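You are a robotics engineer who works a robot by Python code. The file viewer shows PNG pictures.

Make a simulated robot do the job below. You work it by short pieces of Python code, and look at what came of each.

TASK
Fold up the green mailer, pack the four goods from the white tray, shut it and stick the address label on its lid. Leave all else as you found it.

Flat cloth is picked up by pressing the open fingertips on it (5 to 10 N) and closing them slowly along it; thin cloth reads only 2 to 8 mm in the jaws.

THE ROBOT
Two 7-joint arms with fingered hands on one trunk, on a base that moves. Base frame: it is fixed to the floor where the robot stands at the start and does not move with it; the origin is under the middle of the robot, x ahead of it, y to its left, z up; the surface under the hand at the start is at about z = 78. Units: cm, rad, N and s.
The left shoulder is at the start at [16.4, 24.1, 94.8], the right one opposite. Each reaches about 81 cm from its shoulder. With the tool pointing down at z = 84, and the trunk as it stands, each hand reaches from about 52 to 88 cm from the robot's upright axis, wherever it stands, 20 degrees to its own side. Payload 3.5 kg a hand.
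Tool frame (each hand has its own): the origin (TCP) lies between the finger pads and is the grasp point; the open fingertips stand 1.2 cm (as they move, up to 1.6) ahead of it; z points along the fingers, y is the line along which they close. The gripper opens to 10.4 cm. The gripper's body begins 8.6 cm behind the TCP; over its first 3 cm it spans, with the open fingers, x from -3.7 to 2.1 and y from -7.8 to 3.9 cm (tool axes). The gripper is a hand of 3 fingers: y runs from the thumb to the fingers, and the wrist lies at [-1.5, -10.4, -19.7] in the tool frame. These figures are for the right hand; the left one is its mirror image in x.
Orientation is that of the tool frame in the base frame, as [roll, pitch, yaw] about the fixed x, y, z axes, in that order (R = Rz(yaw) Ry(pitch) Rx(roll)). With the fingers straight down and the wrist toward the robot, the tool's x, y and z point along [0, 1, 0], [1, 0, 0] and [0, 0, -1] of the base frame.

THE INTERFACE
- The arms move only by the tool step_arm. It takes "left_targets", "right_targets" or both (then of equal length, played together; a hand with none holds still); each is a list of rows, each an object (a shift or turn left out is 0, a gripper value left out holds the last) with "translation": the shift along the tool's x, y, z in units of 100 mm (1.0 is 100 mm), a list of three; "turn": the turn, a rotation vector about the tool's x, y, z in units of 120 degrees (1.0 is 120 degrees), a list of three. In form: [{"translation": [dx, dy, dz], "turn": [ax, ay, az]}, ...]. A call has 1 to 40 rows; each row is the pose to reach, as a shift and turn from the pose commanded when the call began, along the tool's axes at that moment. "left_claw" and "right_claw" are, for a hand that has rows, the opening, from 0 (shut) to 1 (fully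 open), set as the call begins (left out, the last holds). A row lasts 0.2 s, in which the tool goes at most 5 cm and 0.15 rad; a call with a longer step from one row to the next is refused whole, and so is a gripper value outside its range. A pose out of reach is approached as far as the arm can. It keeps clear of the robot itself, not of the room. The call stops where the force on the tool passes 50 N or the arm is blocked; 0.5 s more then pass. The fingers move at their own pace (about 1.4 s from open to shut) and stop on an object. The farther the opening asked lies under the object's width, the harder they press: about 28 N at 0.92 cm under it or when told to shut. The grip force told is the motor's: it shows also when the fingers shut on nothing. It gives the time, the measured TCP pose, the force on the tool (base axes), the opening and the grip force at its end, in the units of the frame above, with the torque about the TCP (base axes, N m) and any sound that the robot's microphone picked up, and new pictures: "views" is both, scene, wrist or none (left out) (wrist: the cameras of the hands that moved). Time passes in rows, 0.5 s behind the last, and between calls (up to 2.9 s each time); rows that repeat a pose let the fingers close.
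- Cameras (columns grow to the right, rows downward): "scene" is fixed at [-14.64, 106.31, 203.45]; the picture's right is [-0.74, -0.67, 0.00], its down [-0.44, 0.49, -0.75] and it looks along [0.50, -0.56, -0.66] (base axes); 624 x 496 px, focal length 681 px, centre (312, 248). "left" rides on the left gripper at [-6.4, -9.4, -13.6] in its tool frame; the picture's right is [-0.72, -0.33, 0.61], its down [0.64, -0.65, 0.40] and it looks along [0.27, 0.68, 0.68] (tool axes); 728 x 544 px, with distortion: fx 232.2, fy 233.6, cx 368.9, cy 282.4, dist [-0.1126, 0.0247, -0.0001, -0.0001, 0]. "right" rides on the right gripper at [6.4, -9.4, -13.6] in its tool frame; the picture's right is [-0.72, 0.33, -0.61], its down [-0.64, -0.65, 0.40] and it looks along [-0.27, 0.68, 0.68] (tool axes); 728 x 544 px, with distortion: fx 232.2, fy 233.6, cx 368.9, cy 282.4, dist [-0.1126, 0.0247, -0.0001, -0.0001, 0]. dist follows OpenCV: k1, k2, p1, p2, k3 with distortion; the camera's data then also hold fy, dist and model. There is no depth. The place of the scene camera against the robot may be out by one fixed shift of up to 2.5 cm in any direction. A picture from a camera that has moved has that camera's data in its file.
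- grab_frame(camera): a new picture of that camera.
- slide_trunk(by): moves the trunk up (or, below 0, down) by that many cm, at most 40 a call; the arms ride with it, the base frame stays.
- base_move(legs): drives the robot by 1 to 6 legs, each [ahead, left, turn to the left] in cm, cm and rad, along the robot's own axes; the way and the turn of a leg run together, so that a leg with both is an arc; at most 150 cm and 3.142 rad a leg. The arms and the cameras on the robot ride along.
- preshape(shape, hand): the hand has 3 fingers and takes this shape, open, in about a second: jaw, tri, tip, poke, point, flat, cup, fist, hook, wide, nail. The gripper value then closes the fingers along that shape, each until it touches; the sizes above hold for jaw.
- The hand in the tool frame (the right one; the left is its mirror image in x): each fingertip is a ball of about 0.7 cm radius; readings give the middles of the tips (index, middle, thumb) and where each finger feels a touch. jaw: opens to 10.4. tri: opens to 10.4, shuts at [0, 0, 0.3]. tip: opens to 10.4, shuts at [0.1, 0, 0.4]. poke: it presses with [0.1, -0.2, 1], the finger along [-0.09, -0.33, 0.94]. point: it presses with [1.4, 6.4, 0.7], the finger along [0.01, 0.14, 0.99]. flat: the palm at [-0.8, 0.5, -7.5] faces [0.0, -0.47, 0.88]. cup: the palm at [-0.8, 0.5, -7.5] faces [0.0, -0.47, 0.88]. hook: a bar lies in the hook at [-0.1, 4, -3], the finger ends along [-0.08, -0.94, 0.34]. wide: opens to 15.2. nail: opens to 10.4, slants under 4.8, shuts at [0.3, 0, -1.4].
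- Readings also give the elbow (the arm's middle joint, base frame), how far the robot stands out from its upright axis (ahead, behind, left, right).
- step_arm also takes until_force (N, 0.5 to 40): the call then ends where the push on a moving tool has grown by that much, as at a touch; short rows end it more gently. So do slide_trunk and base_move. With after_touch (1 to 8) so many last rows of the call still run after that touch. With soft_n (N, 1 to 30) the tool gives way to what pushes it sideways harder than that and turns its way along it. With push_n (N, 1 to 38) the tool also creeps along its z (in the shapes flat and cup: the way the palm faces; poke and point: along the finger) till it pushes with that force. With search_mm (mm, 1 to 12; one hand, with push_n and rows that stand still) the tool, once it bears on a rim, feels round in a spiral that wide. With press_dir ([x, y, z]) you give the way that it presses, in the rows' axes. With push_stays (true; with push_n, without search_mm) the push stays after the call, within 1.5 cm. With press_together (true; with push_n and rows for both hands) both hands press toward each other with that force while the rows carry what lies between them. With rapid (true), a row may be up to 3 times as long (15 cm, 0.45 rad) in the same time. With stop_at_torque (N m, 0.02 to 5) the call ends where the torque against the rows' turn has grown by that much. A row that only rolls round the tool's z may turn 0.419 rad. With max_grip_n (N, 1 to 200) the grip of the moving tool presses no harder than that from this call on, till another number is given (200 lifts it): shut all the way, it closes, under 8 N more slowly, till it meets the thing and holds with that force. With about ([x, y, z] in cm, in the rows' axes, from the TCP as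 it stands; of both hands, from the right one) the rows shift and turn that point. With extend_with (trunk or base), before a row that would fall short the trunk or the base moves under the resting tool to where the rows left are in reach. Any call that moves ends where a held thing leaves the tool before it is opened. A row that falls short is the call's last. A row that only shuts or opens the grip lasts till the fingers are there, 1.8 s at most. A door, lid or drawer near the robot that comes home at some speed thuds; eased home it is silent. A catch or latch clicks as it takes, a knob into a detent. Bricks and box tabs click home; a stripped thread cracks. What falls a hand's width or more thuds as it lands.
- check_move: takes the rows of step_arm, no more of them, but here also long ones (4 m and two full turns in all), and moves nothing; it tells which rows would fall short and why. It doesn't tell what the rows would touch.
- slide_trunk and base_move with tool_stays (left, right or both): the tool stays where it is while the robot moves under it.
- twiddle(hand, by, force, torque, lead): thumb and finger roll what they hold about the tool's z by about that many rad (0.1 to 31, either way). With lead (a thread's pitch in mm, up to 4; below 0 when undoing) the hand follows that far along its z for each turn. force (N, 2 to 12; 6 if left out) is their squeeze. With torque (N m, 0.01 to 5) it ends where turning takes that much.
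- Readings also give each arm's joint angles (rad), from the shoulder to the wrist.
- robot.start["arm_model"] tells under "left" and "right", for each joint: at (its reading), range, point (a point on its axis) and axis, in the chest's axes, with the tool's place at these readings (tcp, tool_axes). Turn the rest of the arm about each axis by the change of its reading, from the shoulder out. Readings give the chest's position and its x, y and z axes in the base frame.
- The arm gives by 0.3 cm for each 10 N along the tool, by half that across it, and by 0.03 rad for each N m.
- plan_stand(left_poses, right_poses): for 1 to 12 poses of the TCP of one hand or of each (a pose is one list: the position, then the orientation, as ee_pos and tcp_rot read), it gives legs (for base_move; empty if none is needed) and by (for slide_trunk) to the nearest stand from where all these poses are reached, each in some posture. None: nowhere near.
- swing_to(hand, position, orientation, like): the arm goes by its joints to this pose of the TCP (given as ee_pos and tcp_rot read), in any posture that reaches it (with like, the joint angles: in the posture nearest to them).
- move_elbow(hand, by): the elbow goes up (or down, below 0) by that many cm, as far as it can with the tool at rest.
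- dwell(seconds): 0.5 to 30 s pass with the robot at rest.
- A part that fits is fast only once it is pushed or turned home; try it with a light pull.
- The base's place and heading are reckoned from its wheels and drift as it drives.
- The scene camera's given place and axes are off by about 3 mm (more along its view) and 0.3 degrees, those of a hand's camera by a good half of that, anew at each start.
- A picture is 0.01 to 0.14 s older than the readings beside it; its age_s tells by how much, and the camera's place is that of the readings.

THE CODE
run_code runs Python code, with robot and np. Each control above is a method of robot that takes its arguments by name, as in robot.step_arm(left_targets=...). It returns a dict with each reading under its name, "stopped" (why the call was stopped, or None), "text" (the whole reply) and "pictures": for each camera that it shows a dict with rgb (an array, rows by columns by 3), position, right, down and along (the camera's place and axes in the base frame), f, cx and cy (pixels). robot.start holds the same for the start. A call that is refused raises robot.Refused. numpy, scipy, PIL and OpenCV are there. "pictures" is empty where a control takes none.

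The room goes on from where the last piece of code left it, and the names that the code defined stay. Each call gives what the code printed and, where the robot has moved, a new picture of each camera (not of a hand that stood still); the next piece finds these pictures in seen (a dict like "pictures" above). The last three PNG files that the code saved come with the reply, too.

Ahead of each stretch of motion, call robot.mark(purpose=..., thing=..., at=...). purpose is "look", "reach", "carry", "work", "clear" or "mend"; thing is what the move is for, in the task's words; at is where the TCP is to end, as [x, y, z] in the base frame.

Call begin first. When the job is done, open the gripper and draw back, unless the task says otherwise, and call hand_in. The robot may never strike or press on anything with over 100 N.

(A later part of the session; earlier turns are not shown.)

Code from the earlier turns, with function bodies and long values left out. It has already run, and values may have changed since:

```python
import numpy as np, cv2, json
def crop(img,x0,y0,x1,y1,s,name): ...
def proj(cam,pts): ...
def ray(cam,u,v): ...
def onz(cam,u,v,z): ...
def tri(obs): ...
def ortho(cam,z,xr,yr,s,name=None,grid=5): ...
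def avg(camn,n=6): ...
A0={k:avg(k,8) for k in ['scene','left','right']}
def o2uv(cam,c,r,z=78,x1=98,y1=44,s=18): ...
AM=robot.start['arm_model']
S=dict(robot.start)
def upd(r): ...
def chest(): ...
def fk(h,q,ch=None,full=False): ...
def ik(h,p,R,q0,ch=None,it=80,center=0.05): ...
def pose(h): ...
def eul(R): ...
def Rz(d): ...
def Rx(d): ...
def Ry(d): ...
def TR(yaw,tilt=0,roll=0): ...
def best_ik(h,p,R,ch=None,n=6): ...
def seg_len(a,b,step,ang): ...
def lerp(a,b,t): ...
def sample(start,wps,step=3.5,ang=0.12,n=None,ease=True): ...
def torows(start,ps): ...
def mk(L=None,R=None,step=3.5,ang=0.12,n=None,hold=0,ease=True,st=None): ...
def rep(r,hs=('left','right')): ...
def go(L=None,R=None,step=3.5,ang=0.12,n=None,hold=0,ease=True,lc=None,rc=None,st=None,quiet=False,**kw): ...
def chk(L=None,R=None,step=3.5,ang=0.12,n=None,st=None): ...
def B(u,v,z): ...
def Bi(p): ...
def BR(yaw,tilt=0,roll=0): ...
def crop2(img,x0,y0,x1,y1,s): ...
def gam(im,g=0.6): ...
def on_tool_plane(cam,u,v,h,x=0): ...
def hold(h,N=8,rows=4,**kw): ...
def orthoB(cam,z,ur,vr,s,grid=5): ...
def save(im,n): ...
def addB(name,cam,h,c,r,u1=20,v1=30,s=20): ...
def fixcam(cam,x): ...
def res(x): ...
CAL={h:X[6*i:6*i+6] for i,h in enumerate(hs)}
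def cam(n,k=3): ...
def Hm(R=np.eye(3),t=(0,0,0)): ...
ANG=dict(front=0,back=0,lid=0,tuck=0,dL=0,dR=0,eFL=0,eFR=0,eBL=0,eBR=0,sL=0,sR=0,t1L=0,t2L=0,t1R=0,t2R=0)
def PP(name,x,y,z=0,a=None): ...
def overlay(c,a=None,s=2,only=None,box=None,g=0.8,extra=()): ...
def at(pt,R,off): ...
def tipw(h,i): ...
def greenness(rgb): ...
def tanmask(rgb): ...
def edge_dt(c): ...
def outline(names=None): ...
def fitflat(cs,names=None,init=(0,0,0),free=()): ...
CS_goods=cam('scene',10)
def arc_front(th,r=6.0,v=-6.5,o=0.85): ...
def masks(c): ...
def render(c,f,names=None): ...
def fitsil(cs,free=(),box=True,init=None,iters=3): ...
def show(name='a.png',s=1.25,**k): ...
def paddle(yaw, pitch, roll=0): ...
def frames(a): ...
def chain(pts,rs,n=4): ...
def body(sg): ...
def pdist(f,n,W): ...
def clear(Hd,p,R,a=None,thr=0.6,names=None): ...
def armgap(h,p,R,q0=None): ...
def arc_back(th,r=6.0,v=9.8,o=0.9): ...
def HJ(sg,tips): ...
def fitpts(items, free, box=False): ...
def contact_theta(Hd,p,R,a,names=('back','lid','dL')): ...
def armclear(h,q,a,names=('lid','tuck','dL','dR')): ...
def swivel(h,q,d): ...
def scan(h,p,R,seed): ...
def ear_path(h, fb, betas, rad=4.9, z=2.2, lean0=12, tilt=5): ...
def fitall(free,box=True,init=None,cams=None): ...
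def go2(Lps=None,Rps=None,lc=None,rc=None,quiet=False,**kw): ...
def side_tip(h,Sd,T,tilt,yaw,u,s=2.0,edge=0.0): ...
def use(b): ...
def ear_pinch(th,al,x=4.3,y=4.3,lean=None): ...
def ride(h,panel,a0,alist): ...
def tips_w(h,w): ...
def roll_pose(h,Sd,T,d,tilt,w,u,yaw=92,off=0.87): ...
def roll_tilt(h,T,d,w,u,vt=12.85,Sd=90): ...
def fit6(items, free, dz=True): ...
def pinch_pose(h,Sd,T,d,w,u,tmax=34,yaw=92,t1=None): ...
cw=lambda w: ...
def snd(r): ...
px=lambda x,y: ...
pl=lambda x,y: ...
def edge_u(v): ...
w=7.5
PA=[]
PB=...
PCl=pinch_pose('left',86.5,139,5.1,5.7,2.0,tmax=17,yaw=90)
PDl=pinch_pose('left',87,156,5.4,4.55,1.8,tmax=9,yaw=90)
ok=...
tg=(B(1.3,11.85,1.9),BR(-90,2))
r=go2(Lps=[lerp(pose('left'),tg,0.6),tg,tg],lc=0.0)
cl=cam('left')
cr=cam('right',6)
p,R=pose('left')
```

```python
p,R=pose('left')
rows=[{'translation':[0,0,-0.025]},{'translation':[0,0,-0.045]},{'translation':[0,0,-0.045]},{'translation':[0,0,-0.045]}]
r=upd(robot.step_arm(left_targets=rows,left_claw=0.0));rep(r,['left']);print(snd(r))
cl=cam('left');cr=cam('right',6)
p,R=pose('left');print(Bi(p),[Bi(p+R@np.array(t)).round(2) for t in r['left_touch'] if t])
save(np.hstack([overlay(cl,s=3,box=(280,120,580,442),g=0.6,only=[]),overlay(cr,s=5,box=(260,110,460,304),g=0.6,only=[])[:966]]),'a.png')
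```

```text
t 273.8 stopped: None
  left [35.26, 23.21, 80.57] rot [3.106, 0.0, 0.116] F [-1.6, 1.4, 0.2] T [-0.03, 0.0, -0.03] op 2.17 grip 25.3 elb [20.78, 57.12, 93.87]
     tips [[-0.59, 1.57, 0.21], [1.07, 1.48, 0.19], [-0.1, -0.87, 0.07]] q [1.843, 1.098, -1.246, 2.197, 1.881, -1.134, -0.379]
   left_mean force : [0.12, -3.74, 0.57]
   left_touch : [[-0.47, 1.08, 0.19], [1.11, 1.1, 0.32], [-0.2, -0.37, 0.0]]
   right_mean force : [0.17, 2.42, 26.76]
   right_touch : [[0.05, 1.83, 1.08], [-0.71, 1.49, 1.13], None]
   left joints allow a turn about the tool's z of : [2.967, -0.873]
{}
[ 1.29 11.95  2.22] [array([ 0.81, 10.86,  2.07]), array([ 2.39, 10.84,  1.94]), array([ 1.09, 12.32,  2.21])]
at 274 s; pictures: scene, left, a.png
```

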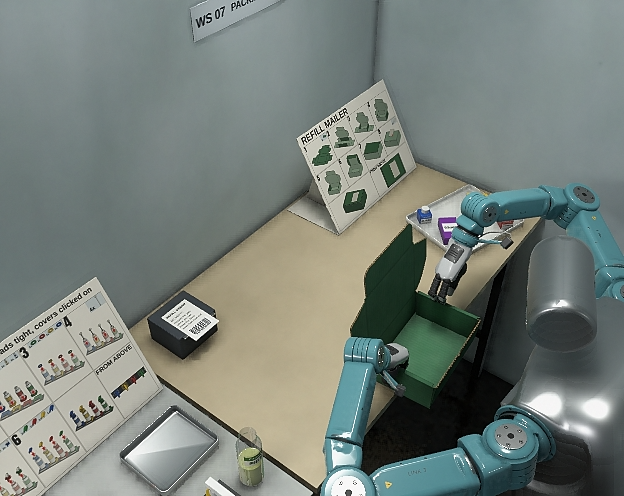

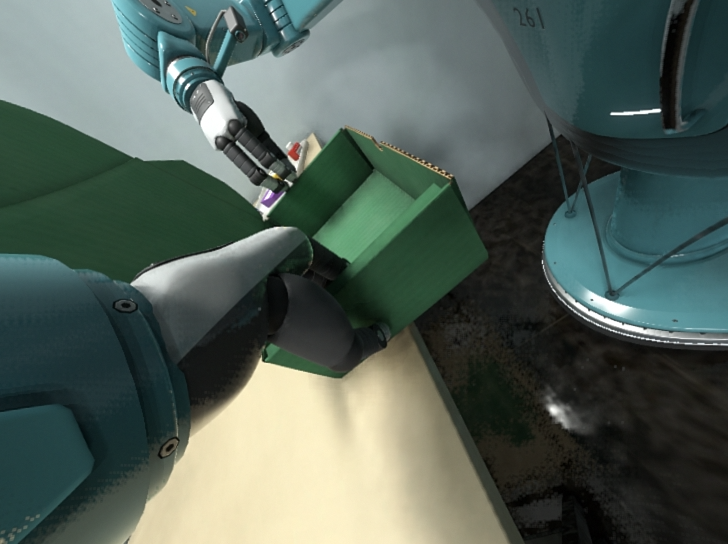

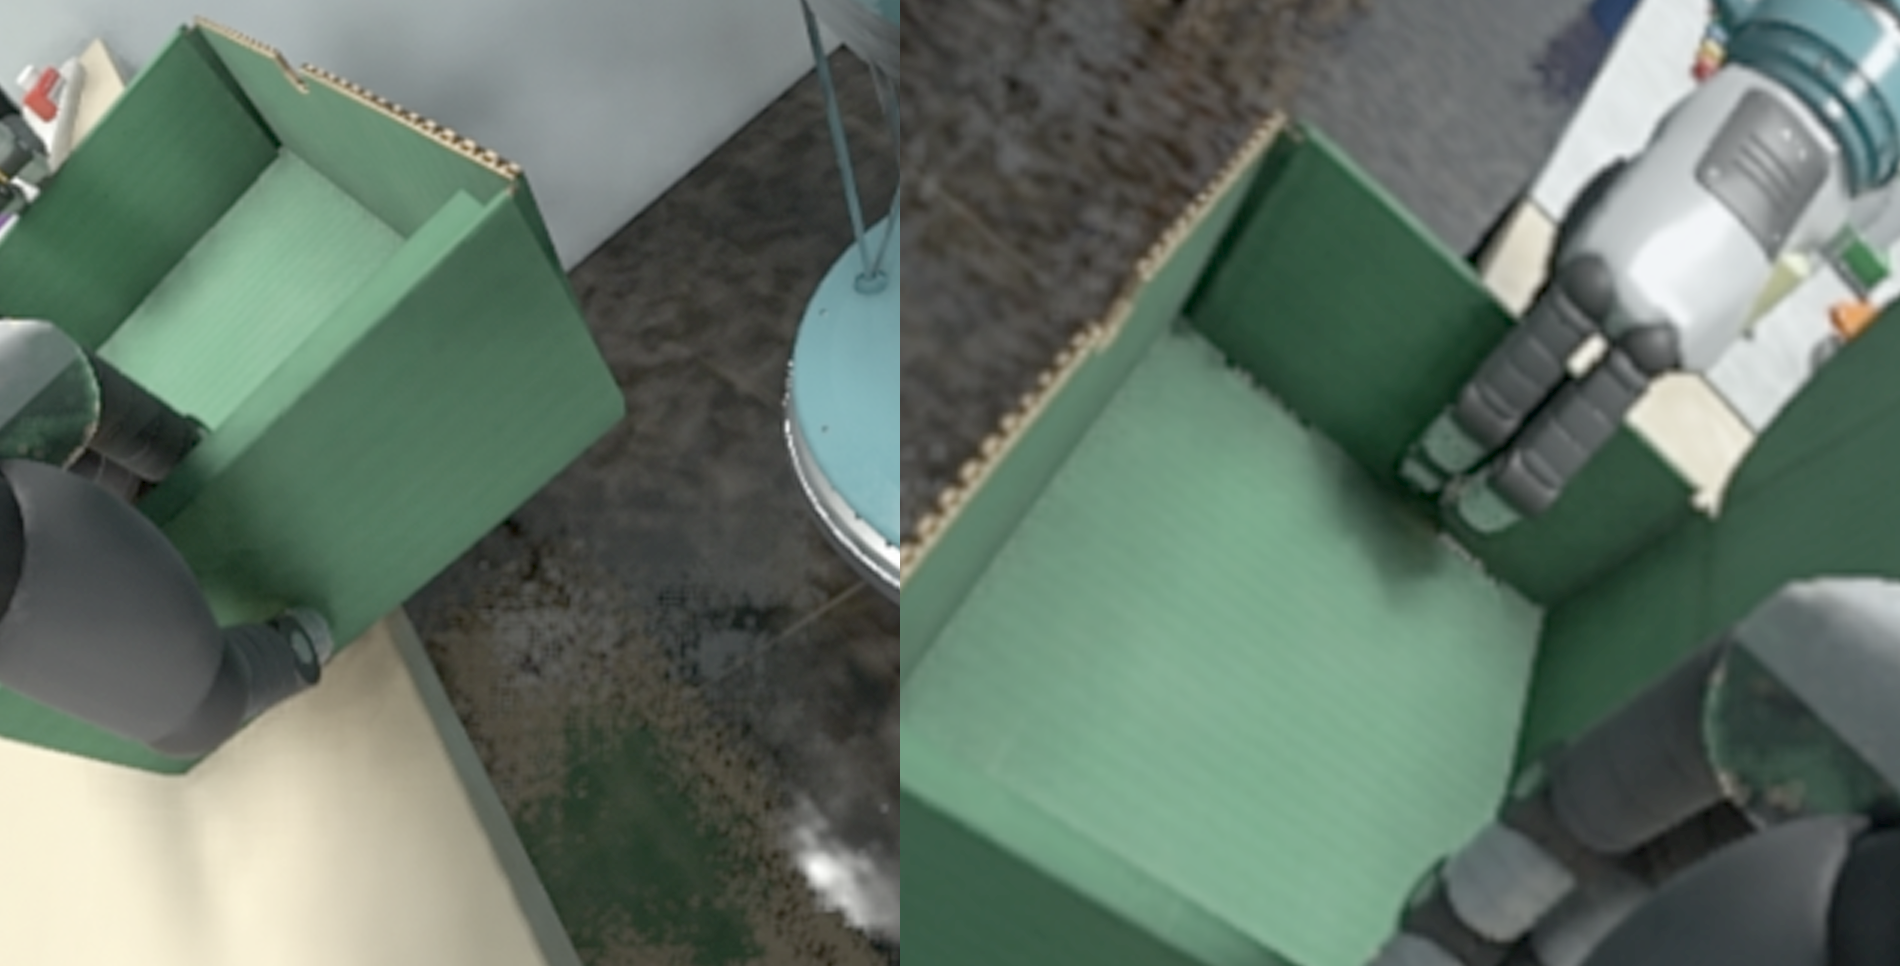

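```python
r=upd(robot.dwell(seconds=0.8));rep(r,['left']);print(snd(r))
p,R=pose('left');print(Bi(p),[Bi(p+R@np.array(t)).round(2) for t in r['left_touch'] if t])
cl=cam('left');cr=cam('right',6)
save(np.hstack([overlay(cl,s=3,box=(280,120,580,442),g=0.6,only=[]),overlay(cr,s=5,box=(260,110,460,304),g=0.6,only=[])[:966]]),'a.png')
```

```text
t 274.9 stopped: None
  left [35.14, 23.37, 80.68] rot [3.109, -0.001, 0.115] F [-2.0, 4.7, 0.0] T [-0.02, 0.02, -0.02] op 1.35 grip 28.2 elb [20.65, 57.68, 94.18]
     tips [[-0.38, 1.22, 0.18], [1.11, 1.1, 0.24], [0.09, -0.61, 0.01]] q [1.843, 1.1, -1.246, 2.197, 1.883, -1.138, -0.382]
   left_mean force : [-1.8, 4.66, 0.65]
   left_touch : [[-0.43, 0.77, 0.15], [1.17, 0.67, 0.16], [-0.03, -0.1, 0.07]]
   right_mean force : [-0.6, 1.56, 27.22]
   right_touch : [[0.16, 1.7, 1.29], [-0.72, 1.49, 1.13], None]
{}
[ 1.19 12.12  2.33] [array([ 0.75, 11.35,  2.2 ]), array([ 2.35, 11.44,  2.19]), array([ 1.16, 12.22,  2.26])]
at 275 s; pictures: scene, left, a.png
```

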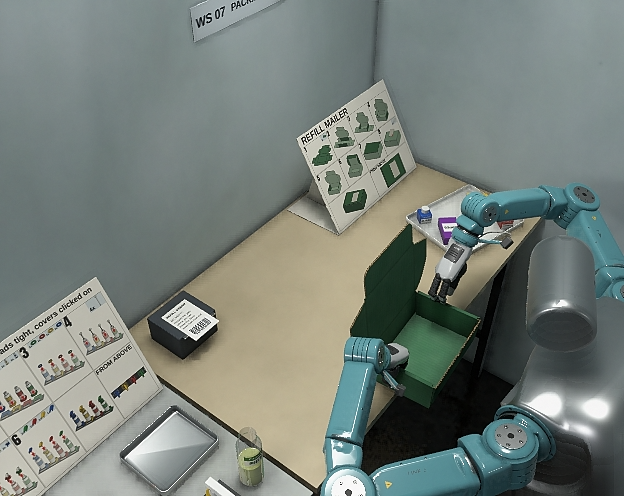

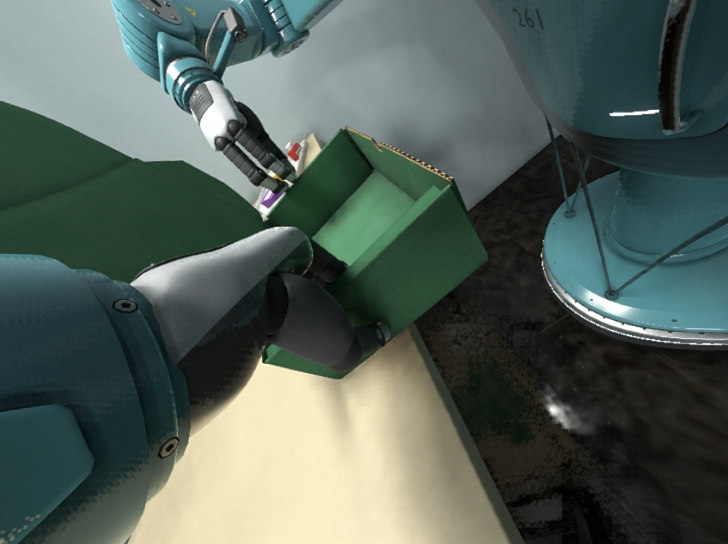

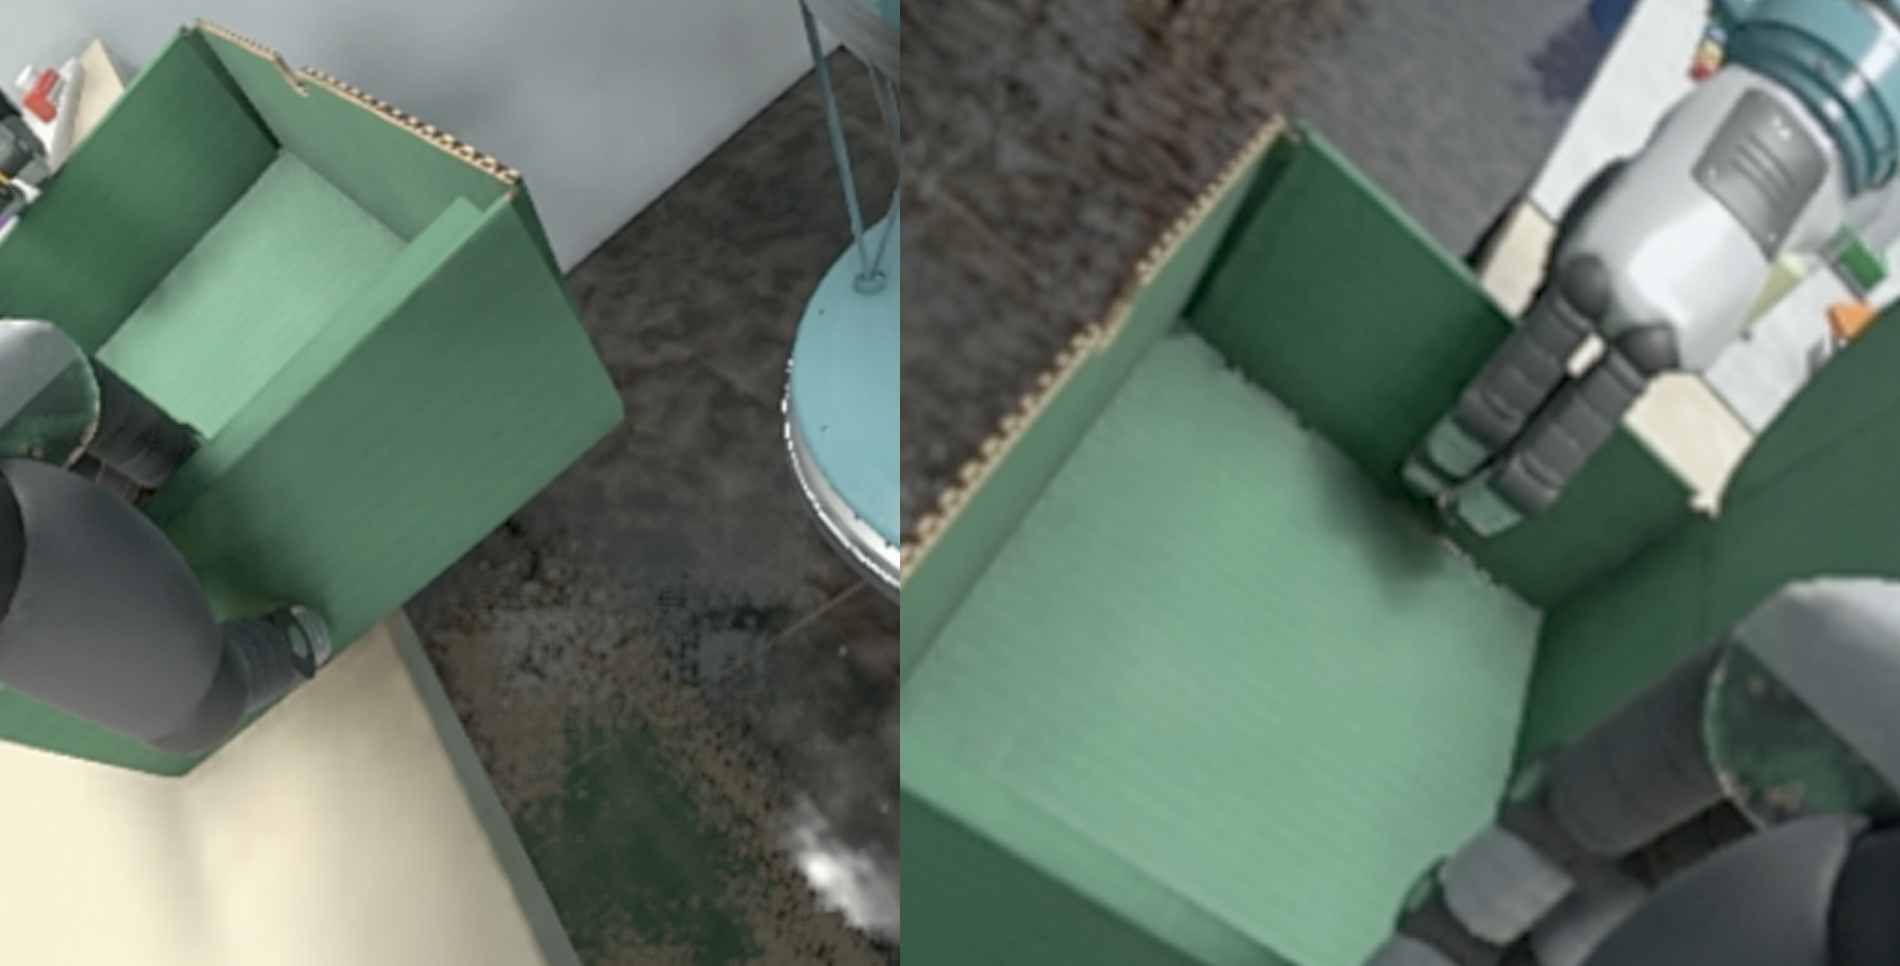

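```python
pl=lambda x,y:(280+x/3,120+y/3)
for z in(85.5,85.7): print(z,[Bi(onz(cl,*pl(*uv),z)).round(2) for uv in((463,198),(205,437),(512,203),(215,490))])
vin=11.62;wq=3.4;R1=BR(-90,0)
top=at(B(1.4,vin+0.05,7.15+0.72+0.9),R1,[0.25,wq/2,0.37])
w1=(B(1.3,11.9,5.0),R1);w2=(B(1.3,12.0,8.9),R1)
robot.mark(purpose='reach',thing='top of the left inner wall',at=list(map(float,top[0])))
ps=[(pose('left')[0]+[0,-0.1,0.1],pose('left')[1])]+sample(pose('left'),[w1,w2,top],n=5)
r=go2(Lps=ps,lc=0.19)
cl=cam('left',4);cr=cam('right',4)
tp=[tipw('left',i) for i in range(2)];ex=[t-[0,0,dz] for t in tp for dz in(0,t[2]-85.55)]
save(np.hstack([overlay(cl,s=5,box=(320,180,510,370),g=0.6,only=[],extra=ex),overlay(cr,s=5,box=(270,110,460,300),g=0.6,only=[],extra=ex)]),'d.png')
```

```text
85.5 [array([-7.82, 10.7 ,  7.15]), array([-1.04, 10.57,  7.15]), array([-8.21, 11.76,  7.15]), array([-0.8 , 12.03,  7.15])]
85.7 [array([-7.75, 10.96,  7.35]), array([-1.14, 10.84,  7.35]), array([-8.14, 12.  ,  7.35]), array([-0.91, 12.27,  7.35])]
t 277.4 stopped: None
  left [35.06, 24.28, 87.45] rot [3.137, -0.002, 0.122] F [-0.6, -0.5, 0.3] T [-0.02, 0.03, -0.02] op 2.0 grip 0.0 elb [21.44, 56.9, 96.47]
     tips [[-0.63, 1.64, 0.41], [1.03, 1.58, 0.47], [-0.01, -1.75, 0.32]] q [2.019, 1.073, -1.18, 2.128, 2.032, -1.3, -0.33]
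   right_touch : [[0.19, 1.85, 1.32], [-0.66, 1.48, 1.03], None]
   left joints allow a turn about the tool's z of : [2.793, -3.491]
at 277 s; pictures: scene, left, d.png
```

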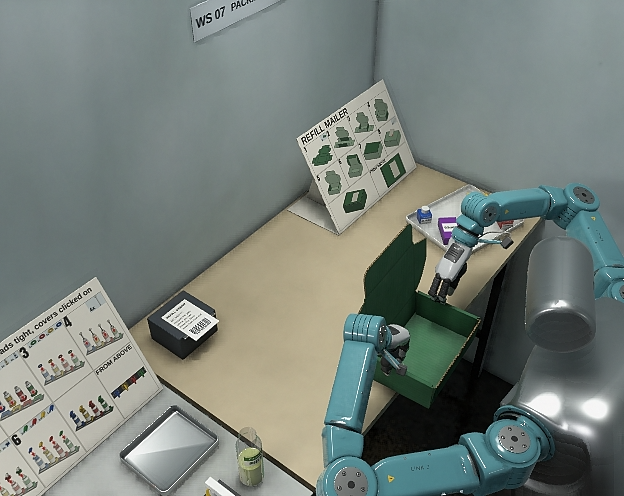

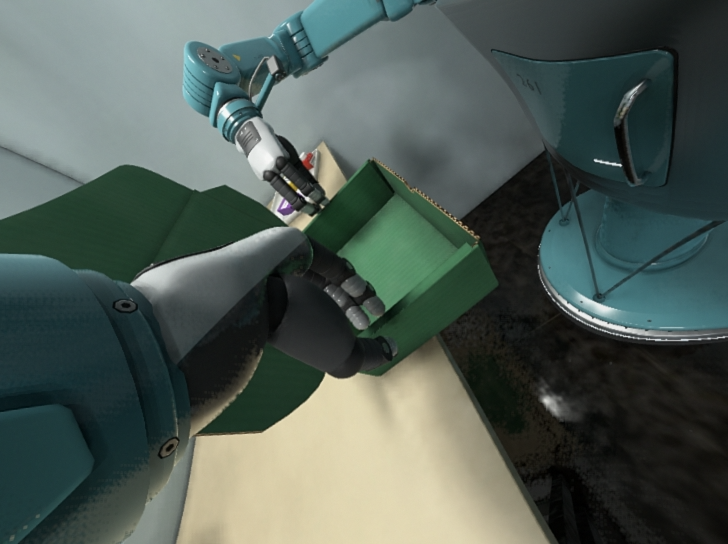

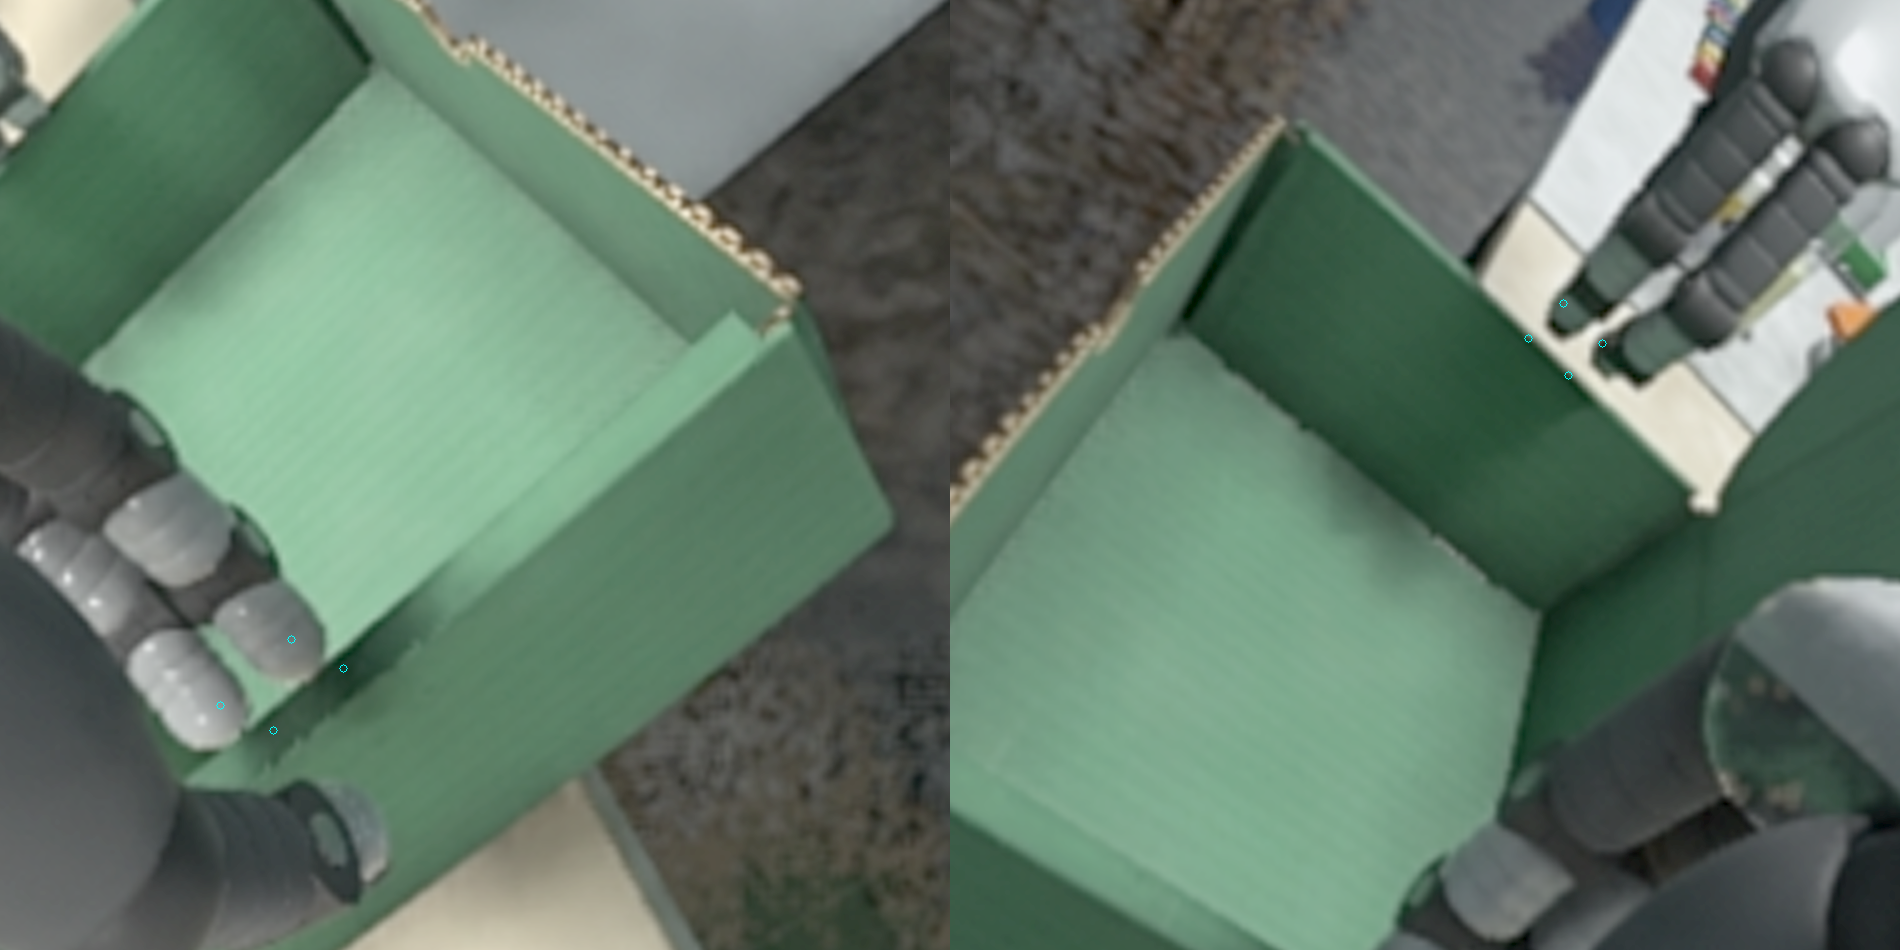

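```python
robot.mark(purpose='work',thing='top of the left inner wall',at=list(map(float,pose('left')[0]-[0,0,0.9])))
r=upd(robot.step_arm(left_targets=[{'translation':[0,0,0.03]}]+[{'translation':[0,0,0.05]}]*7,push_n=30));rep(r,['left']);print(snd(r))
cl=cam('left',4);cr=cam('right',4);cs=cam('scene')
save(np.hstack([overlay(cl,s=5,box=(320,150,510,340),g=0.6,only=[]),overlay(cr,s=5,box=(270,110,460,300),g=0.6,only=[])]),'e.png')
```

```text
t 279.6 stopped: None
  left [35.2, 23.98, 86.39] rot [3.114, -0.019, 0.125] F [0.1, -1.9, 28.7] T [-0.3, -0.25, -0.01] op 2.12 grip 0.1 elb [21.18, 57.17, 96.19]
     tips [[-0.59, 1.86, 0.42], [1.04, 1.33, 0.1], [0.02, -1.77, 0.27]] q [1.979, 1.091, -1.18, 2.152, 2.0, -1.251, -0.346]
   left_mean force : [1.05, -1.77, 26.47]
   left_touch : [None, [0.69, 1.07, 0.91], None]
   right_mean force : [0.46, -0.58, 28.37]
   right_touch : [[1.08, 1.72, 1.16], [-0.72, 1.67, 1.19], None]
   left joints allow a turn about the tool's z of : [2.967, -1.047]
   heard : click, click
{'heard': 'click, click'}
at 280 s; pictures: scene, left, e.png
```

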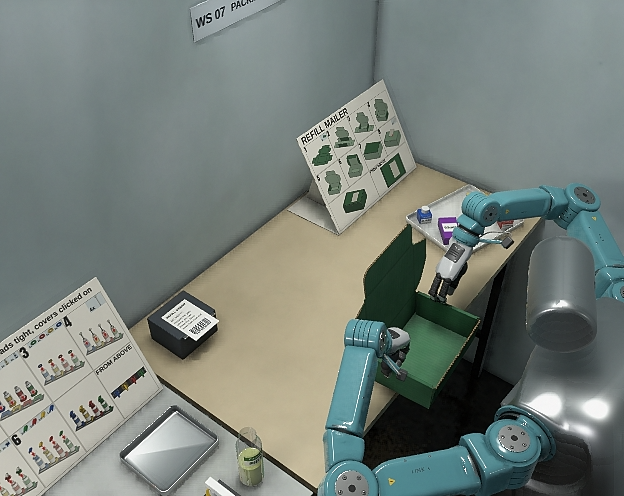

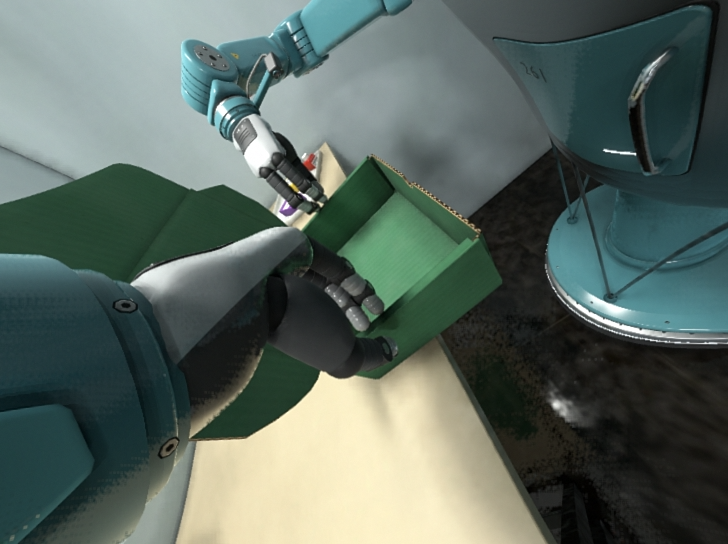

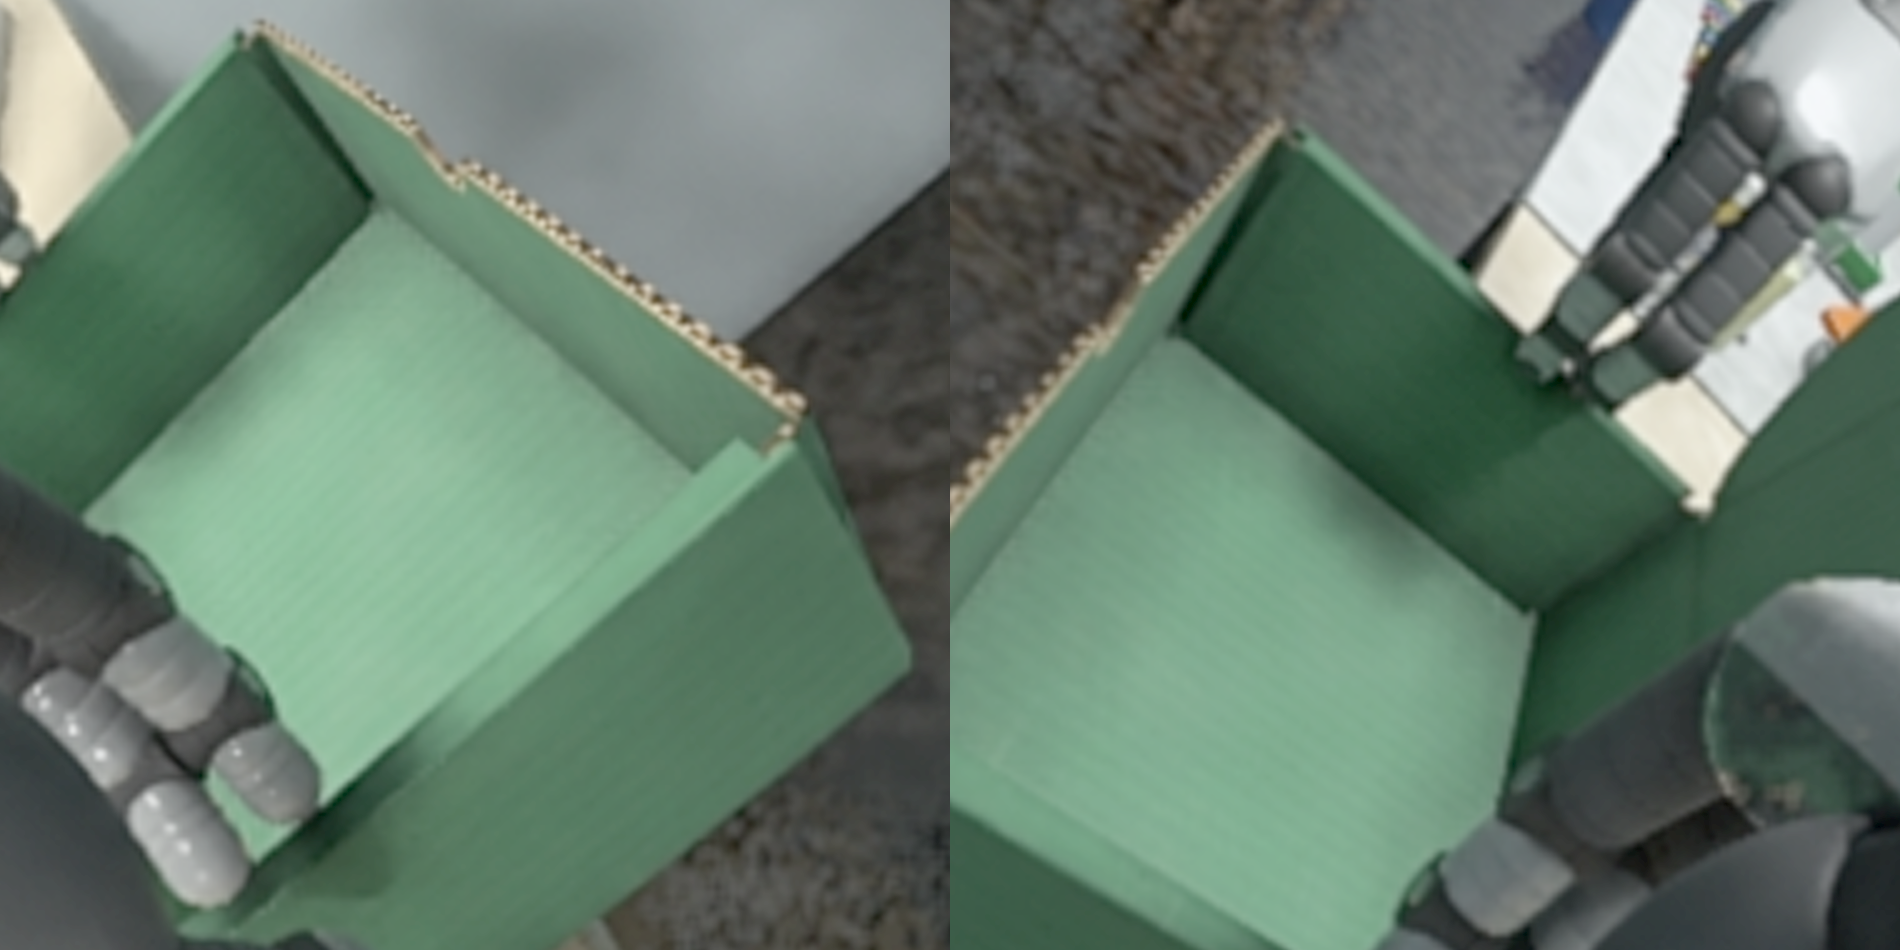

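```python
print(AM['left']['range'],AM['right']['range'])
print(S['left_joint angles'],S['right_joint angles'],S['chest position'],S['robot x, y, heading'])
def grid(c,box,s,g=0.8,st=10):
    im=overlay(c,s=s,box=box,only=[],g=g).copy()
    for x in range((box[0]//st+1)*st,box[2],st):
        X=int((x+.5-box[0])*s);cv2.line(im,(X,0),(X,8),(255,0,0),1);cv2.putText(im,str(x),(X-12,20),0,0.4,(255,0,0),1)
    for y in range((box[1]//st+1)*st,box[3],st):
        Y=int((y+.5-box[1])*s);cv2.line(im,(0,Y),(8,Y),(255,0,0),1);cv2.putText(im,str(y),(10,Y+4),0,0.4,(255,0,0),1)
    return im
save(grid(CS_goods,(400,175,545,265),12),'a.png')
print(A0.keys() if hasattr(A0,'keys') else type(A0))
save(overlay(fixcam(A0['right'],CAL['right']),s=2.2,only=[]),'b.png')
```

```text
[[-1.15192, 2.96706], [-0.40143, 2.56563], [-2.56563, 2.56563], [0.03491, 2.51327], [-2.86234, 2.86234], [-2.00713, 2.00713], [-3.00197, 3.00197]] [[np.float64(-1.15192), np.float64(2.96706)], [np.float64(-0.40143), np.float64(2.56563)], [np.float64(-2.56563), np.float64(2.56563)], [np.float64(0.03491), np.float64(2.51327)], [np.float64(-2.86234), np.float64(2.86234)], [np.float64(-2.00713), np.float64(2.00713)], [np.float64(-3.00197), np.float64(3.00197)]]
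[1.979, 1.091, -1.18, 2.152, 2.0, -1.251, -0.346] [2.164, 0.82, -1.424, 1.958, -1.117, 1.154, 2.751] [2.38, 7.8, 95.86] [-11.89, 7.87, -0.01]
dict_keys(['scene', 'left', 'right'])
at 280 s; pictures: a.png, b.png
```

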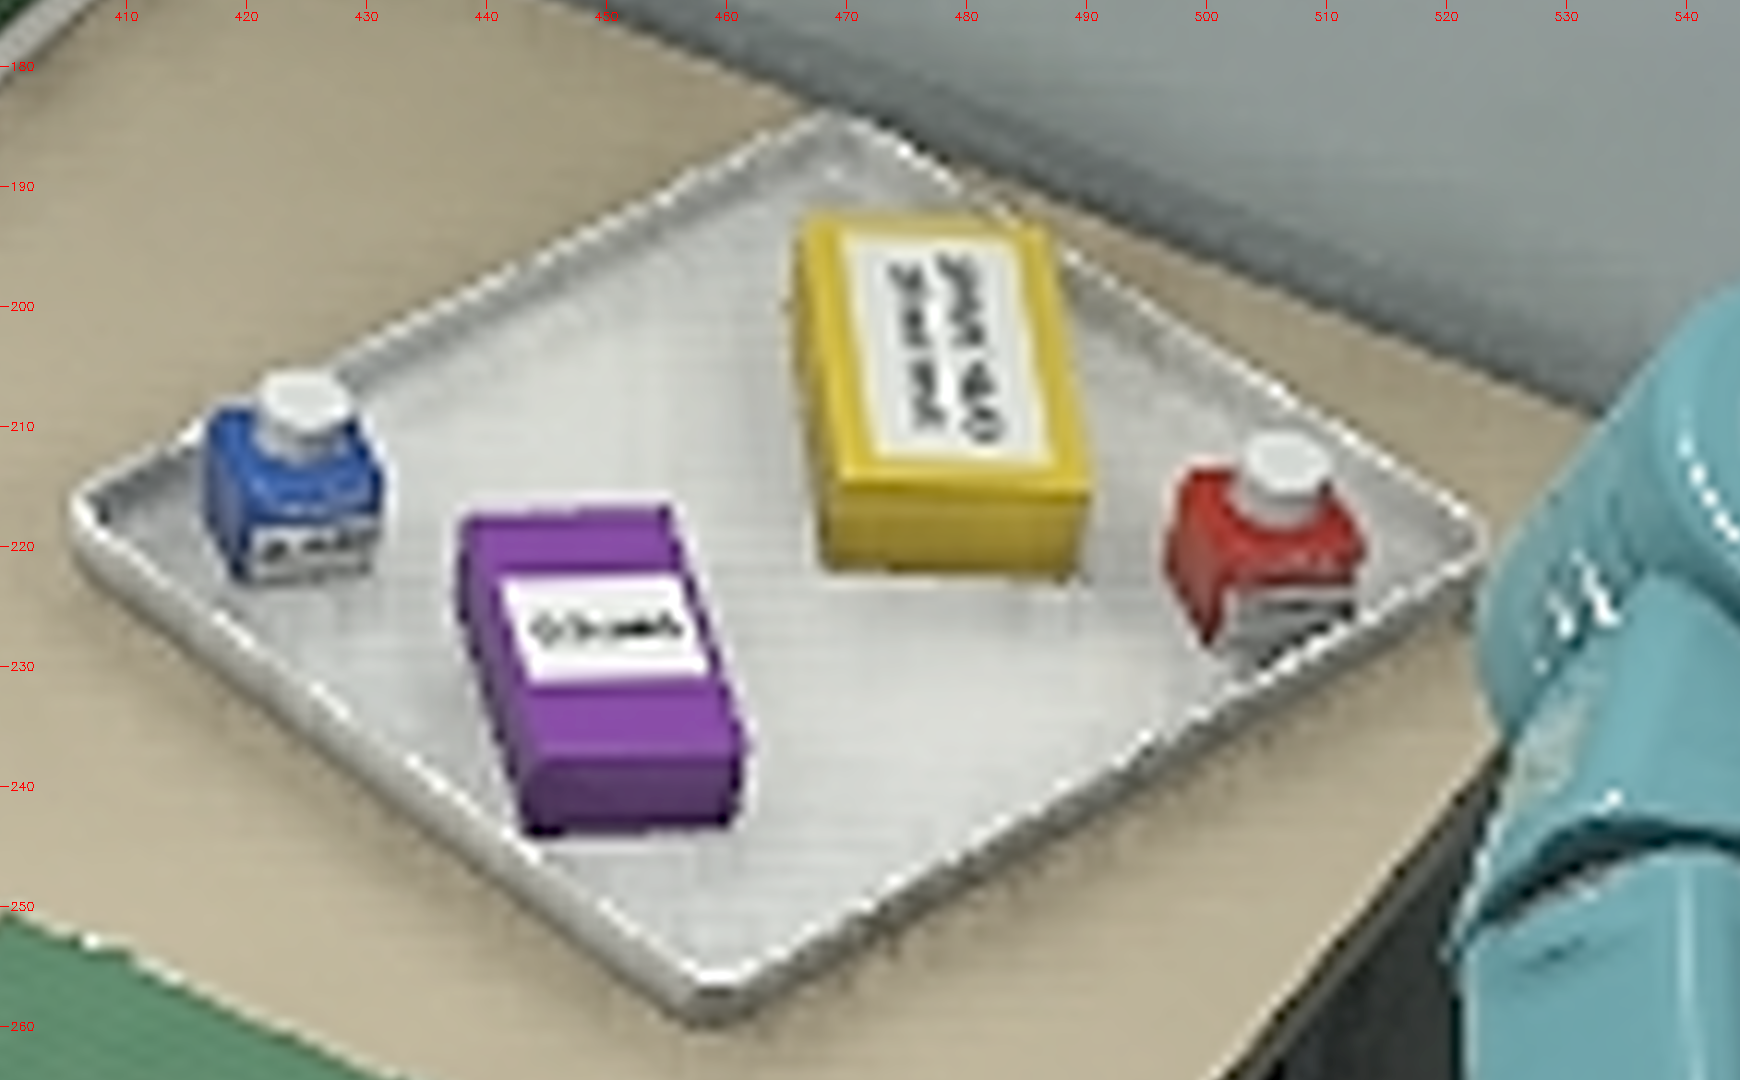

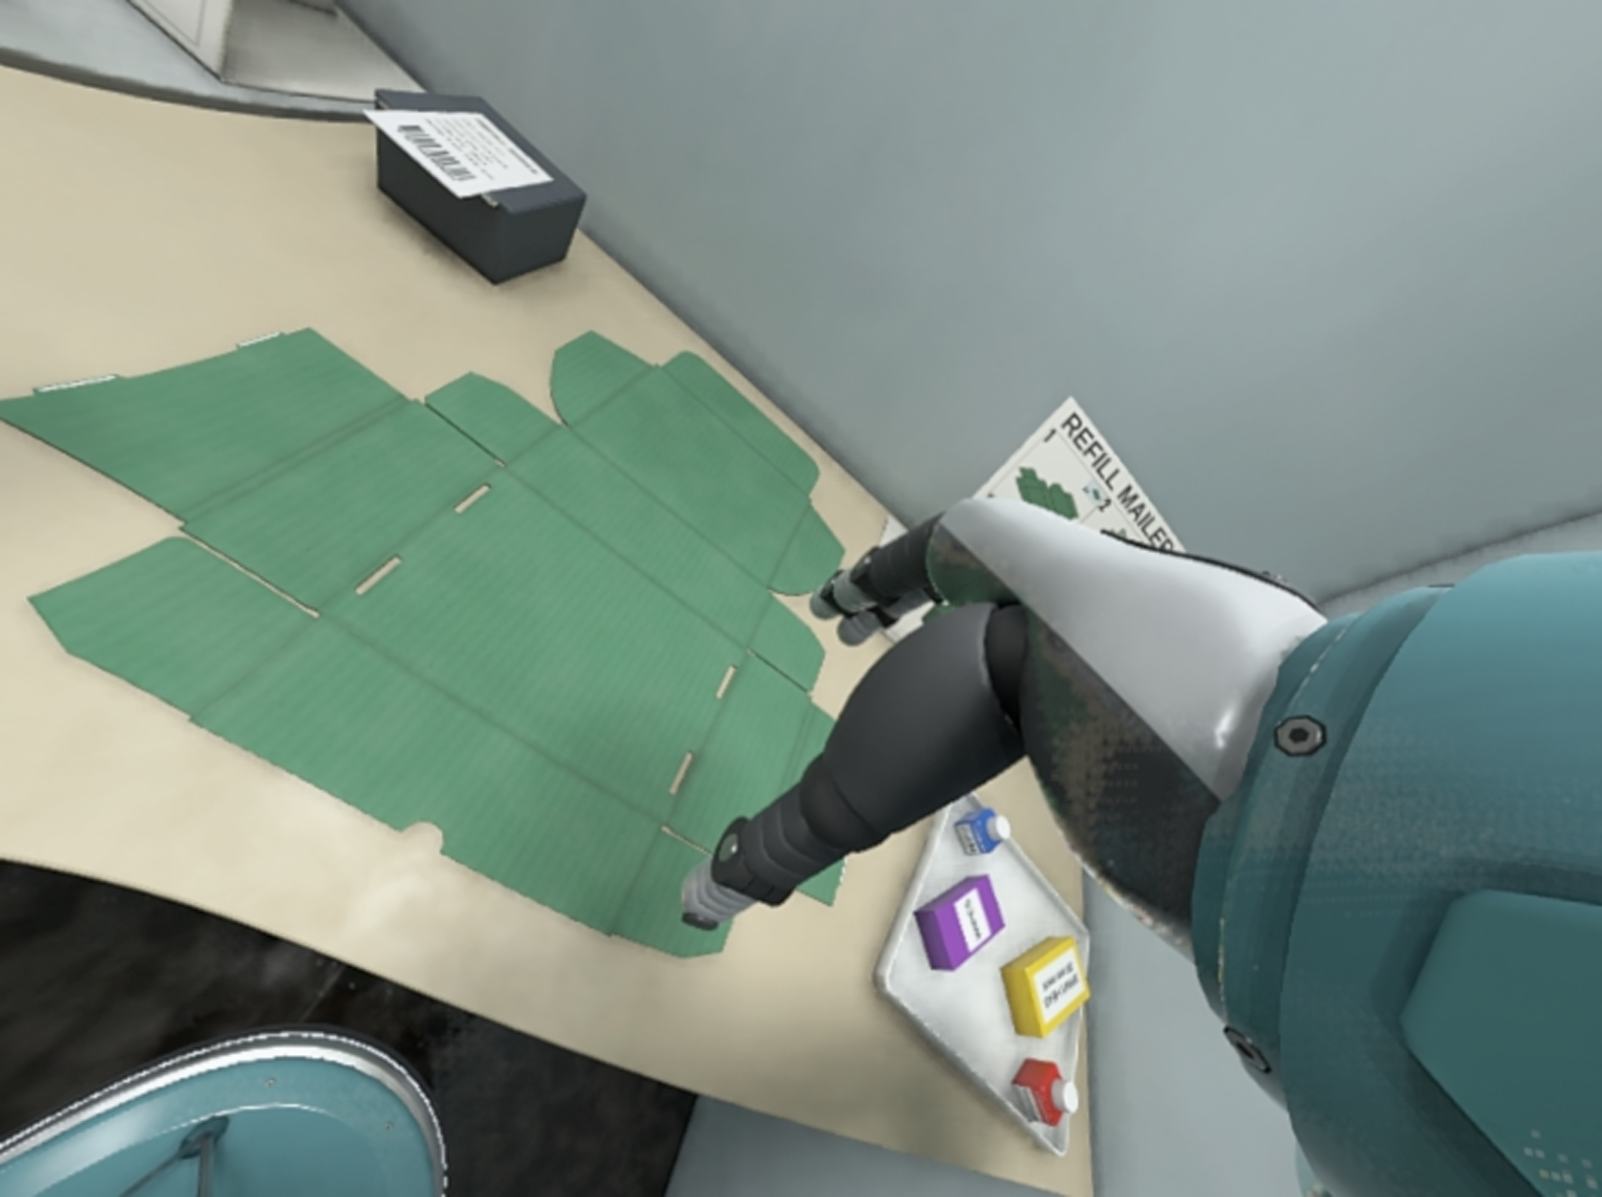

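```python
cr0=fixcam(A0['right'],CAL['right'])
save(grid(cr0,(390,350,510,535),8),'b.png')
cl0=fixcam(A0['left'],CAL['left']);save(overlay(cl0,s=2.2,only=[]),'c.png')
```

```text
at 280 s; pictures: b.png, c.png
```

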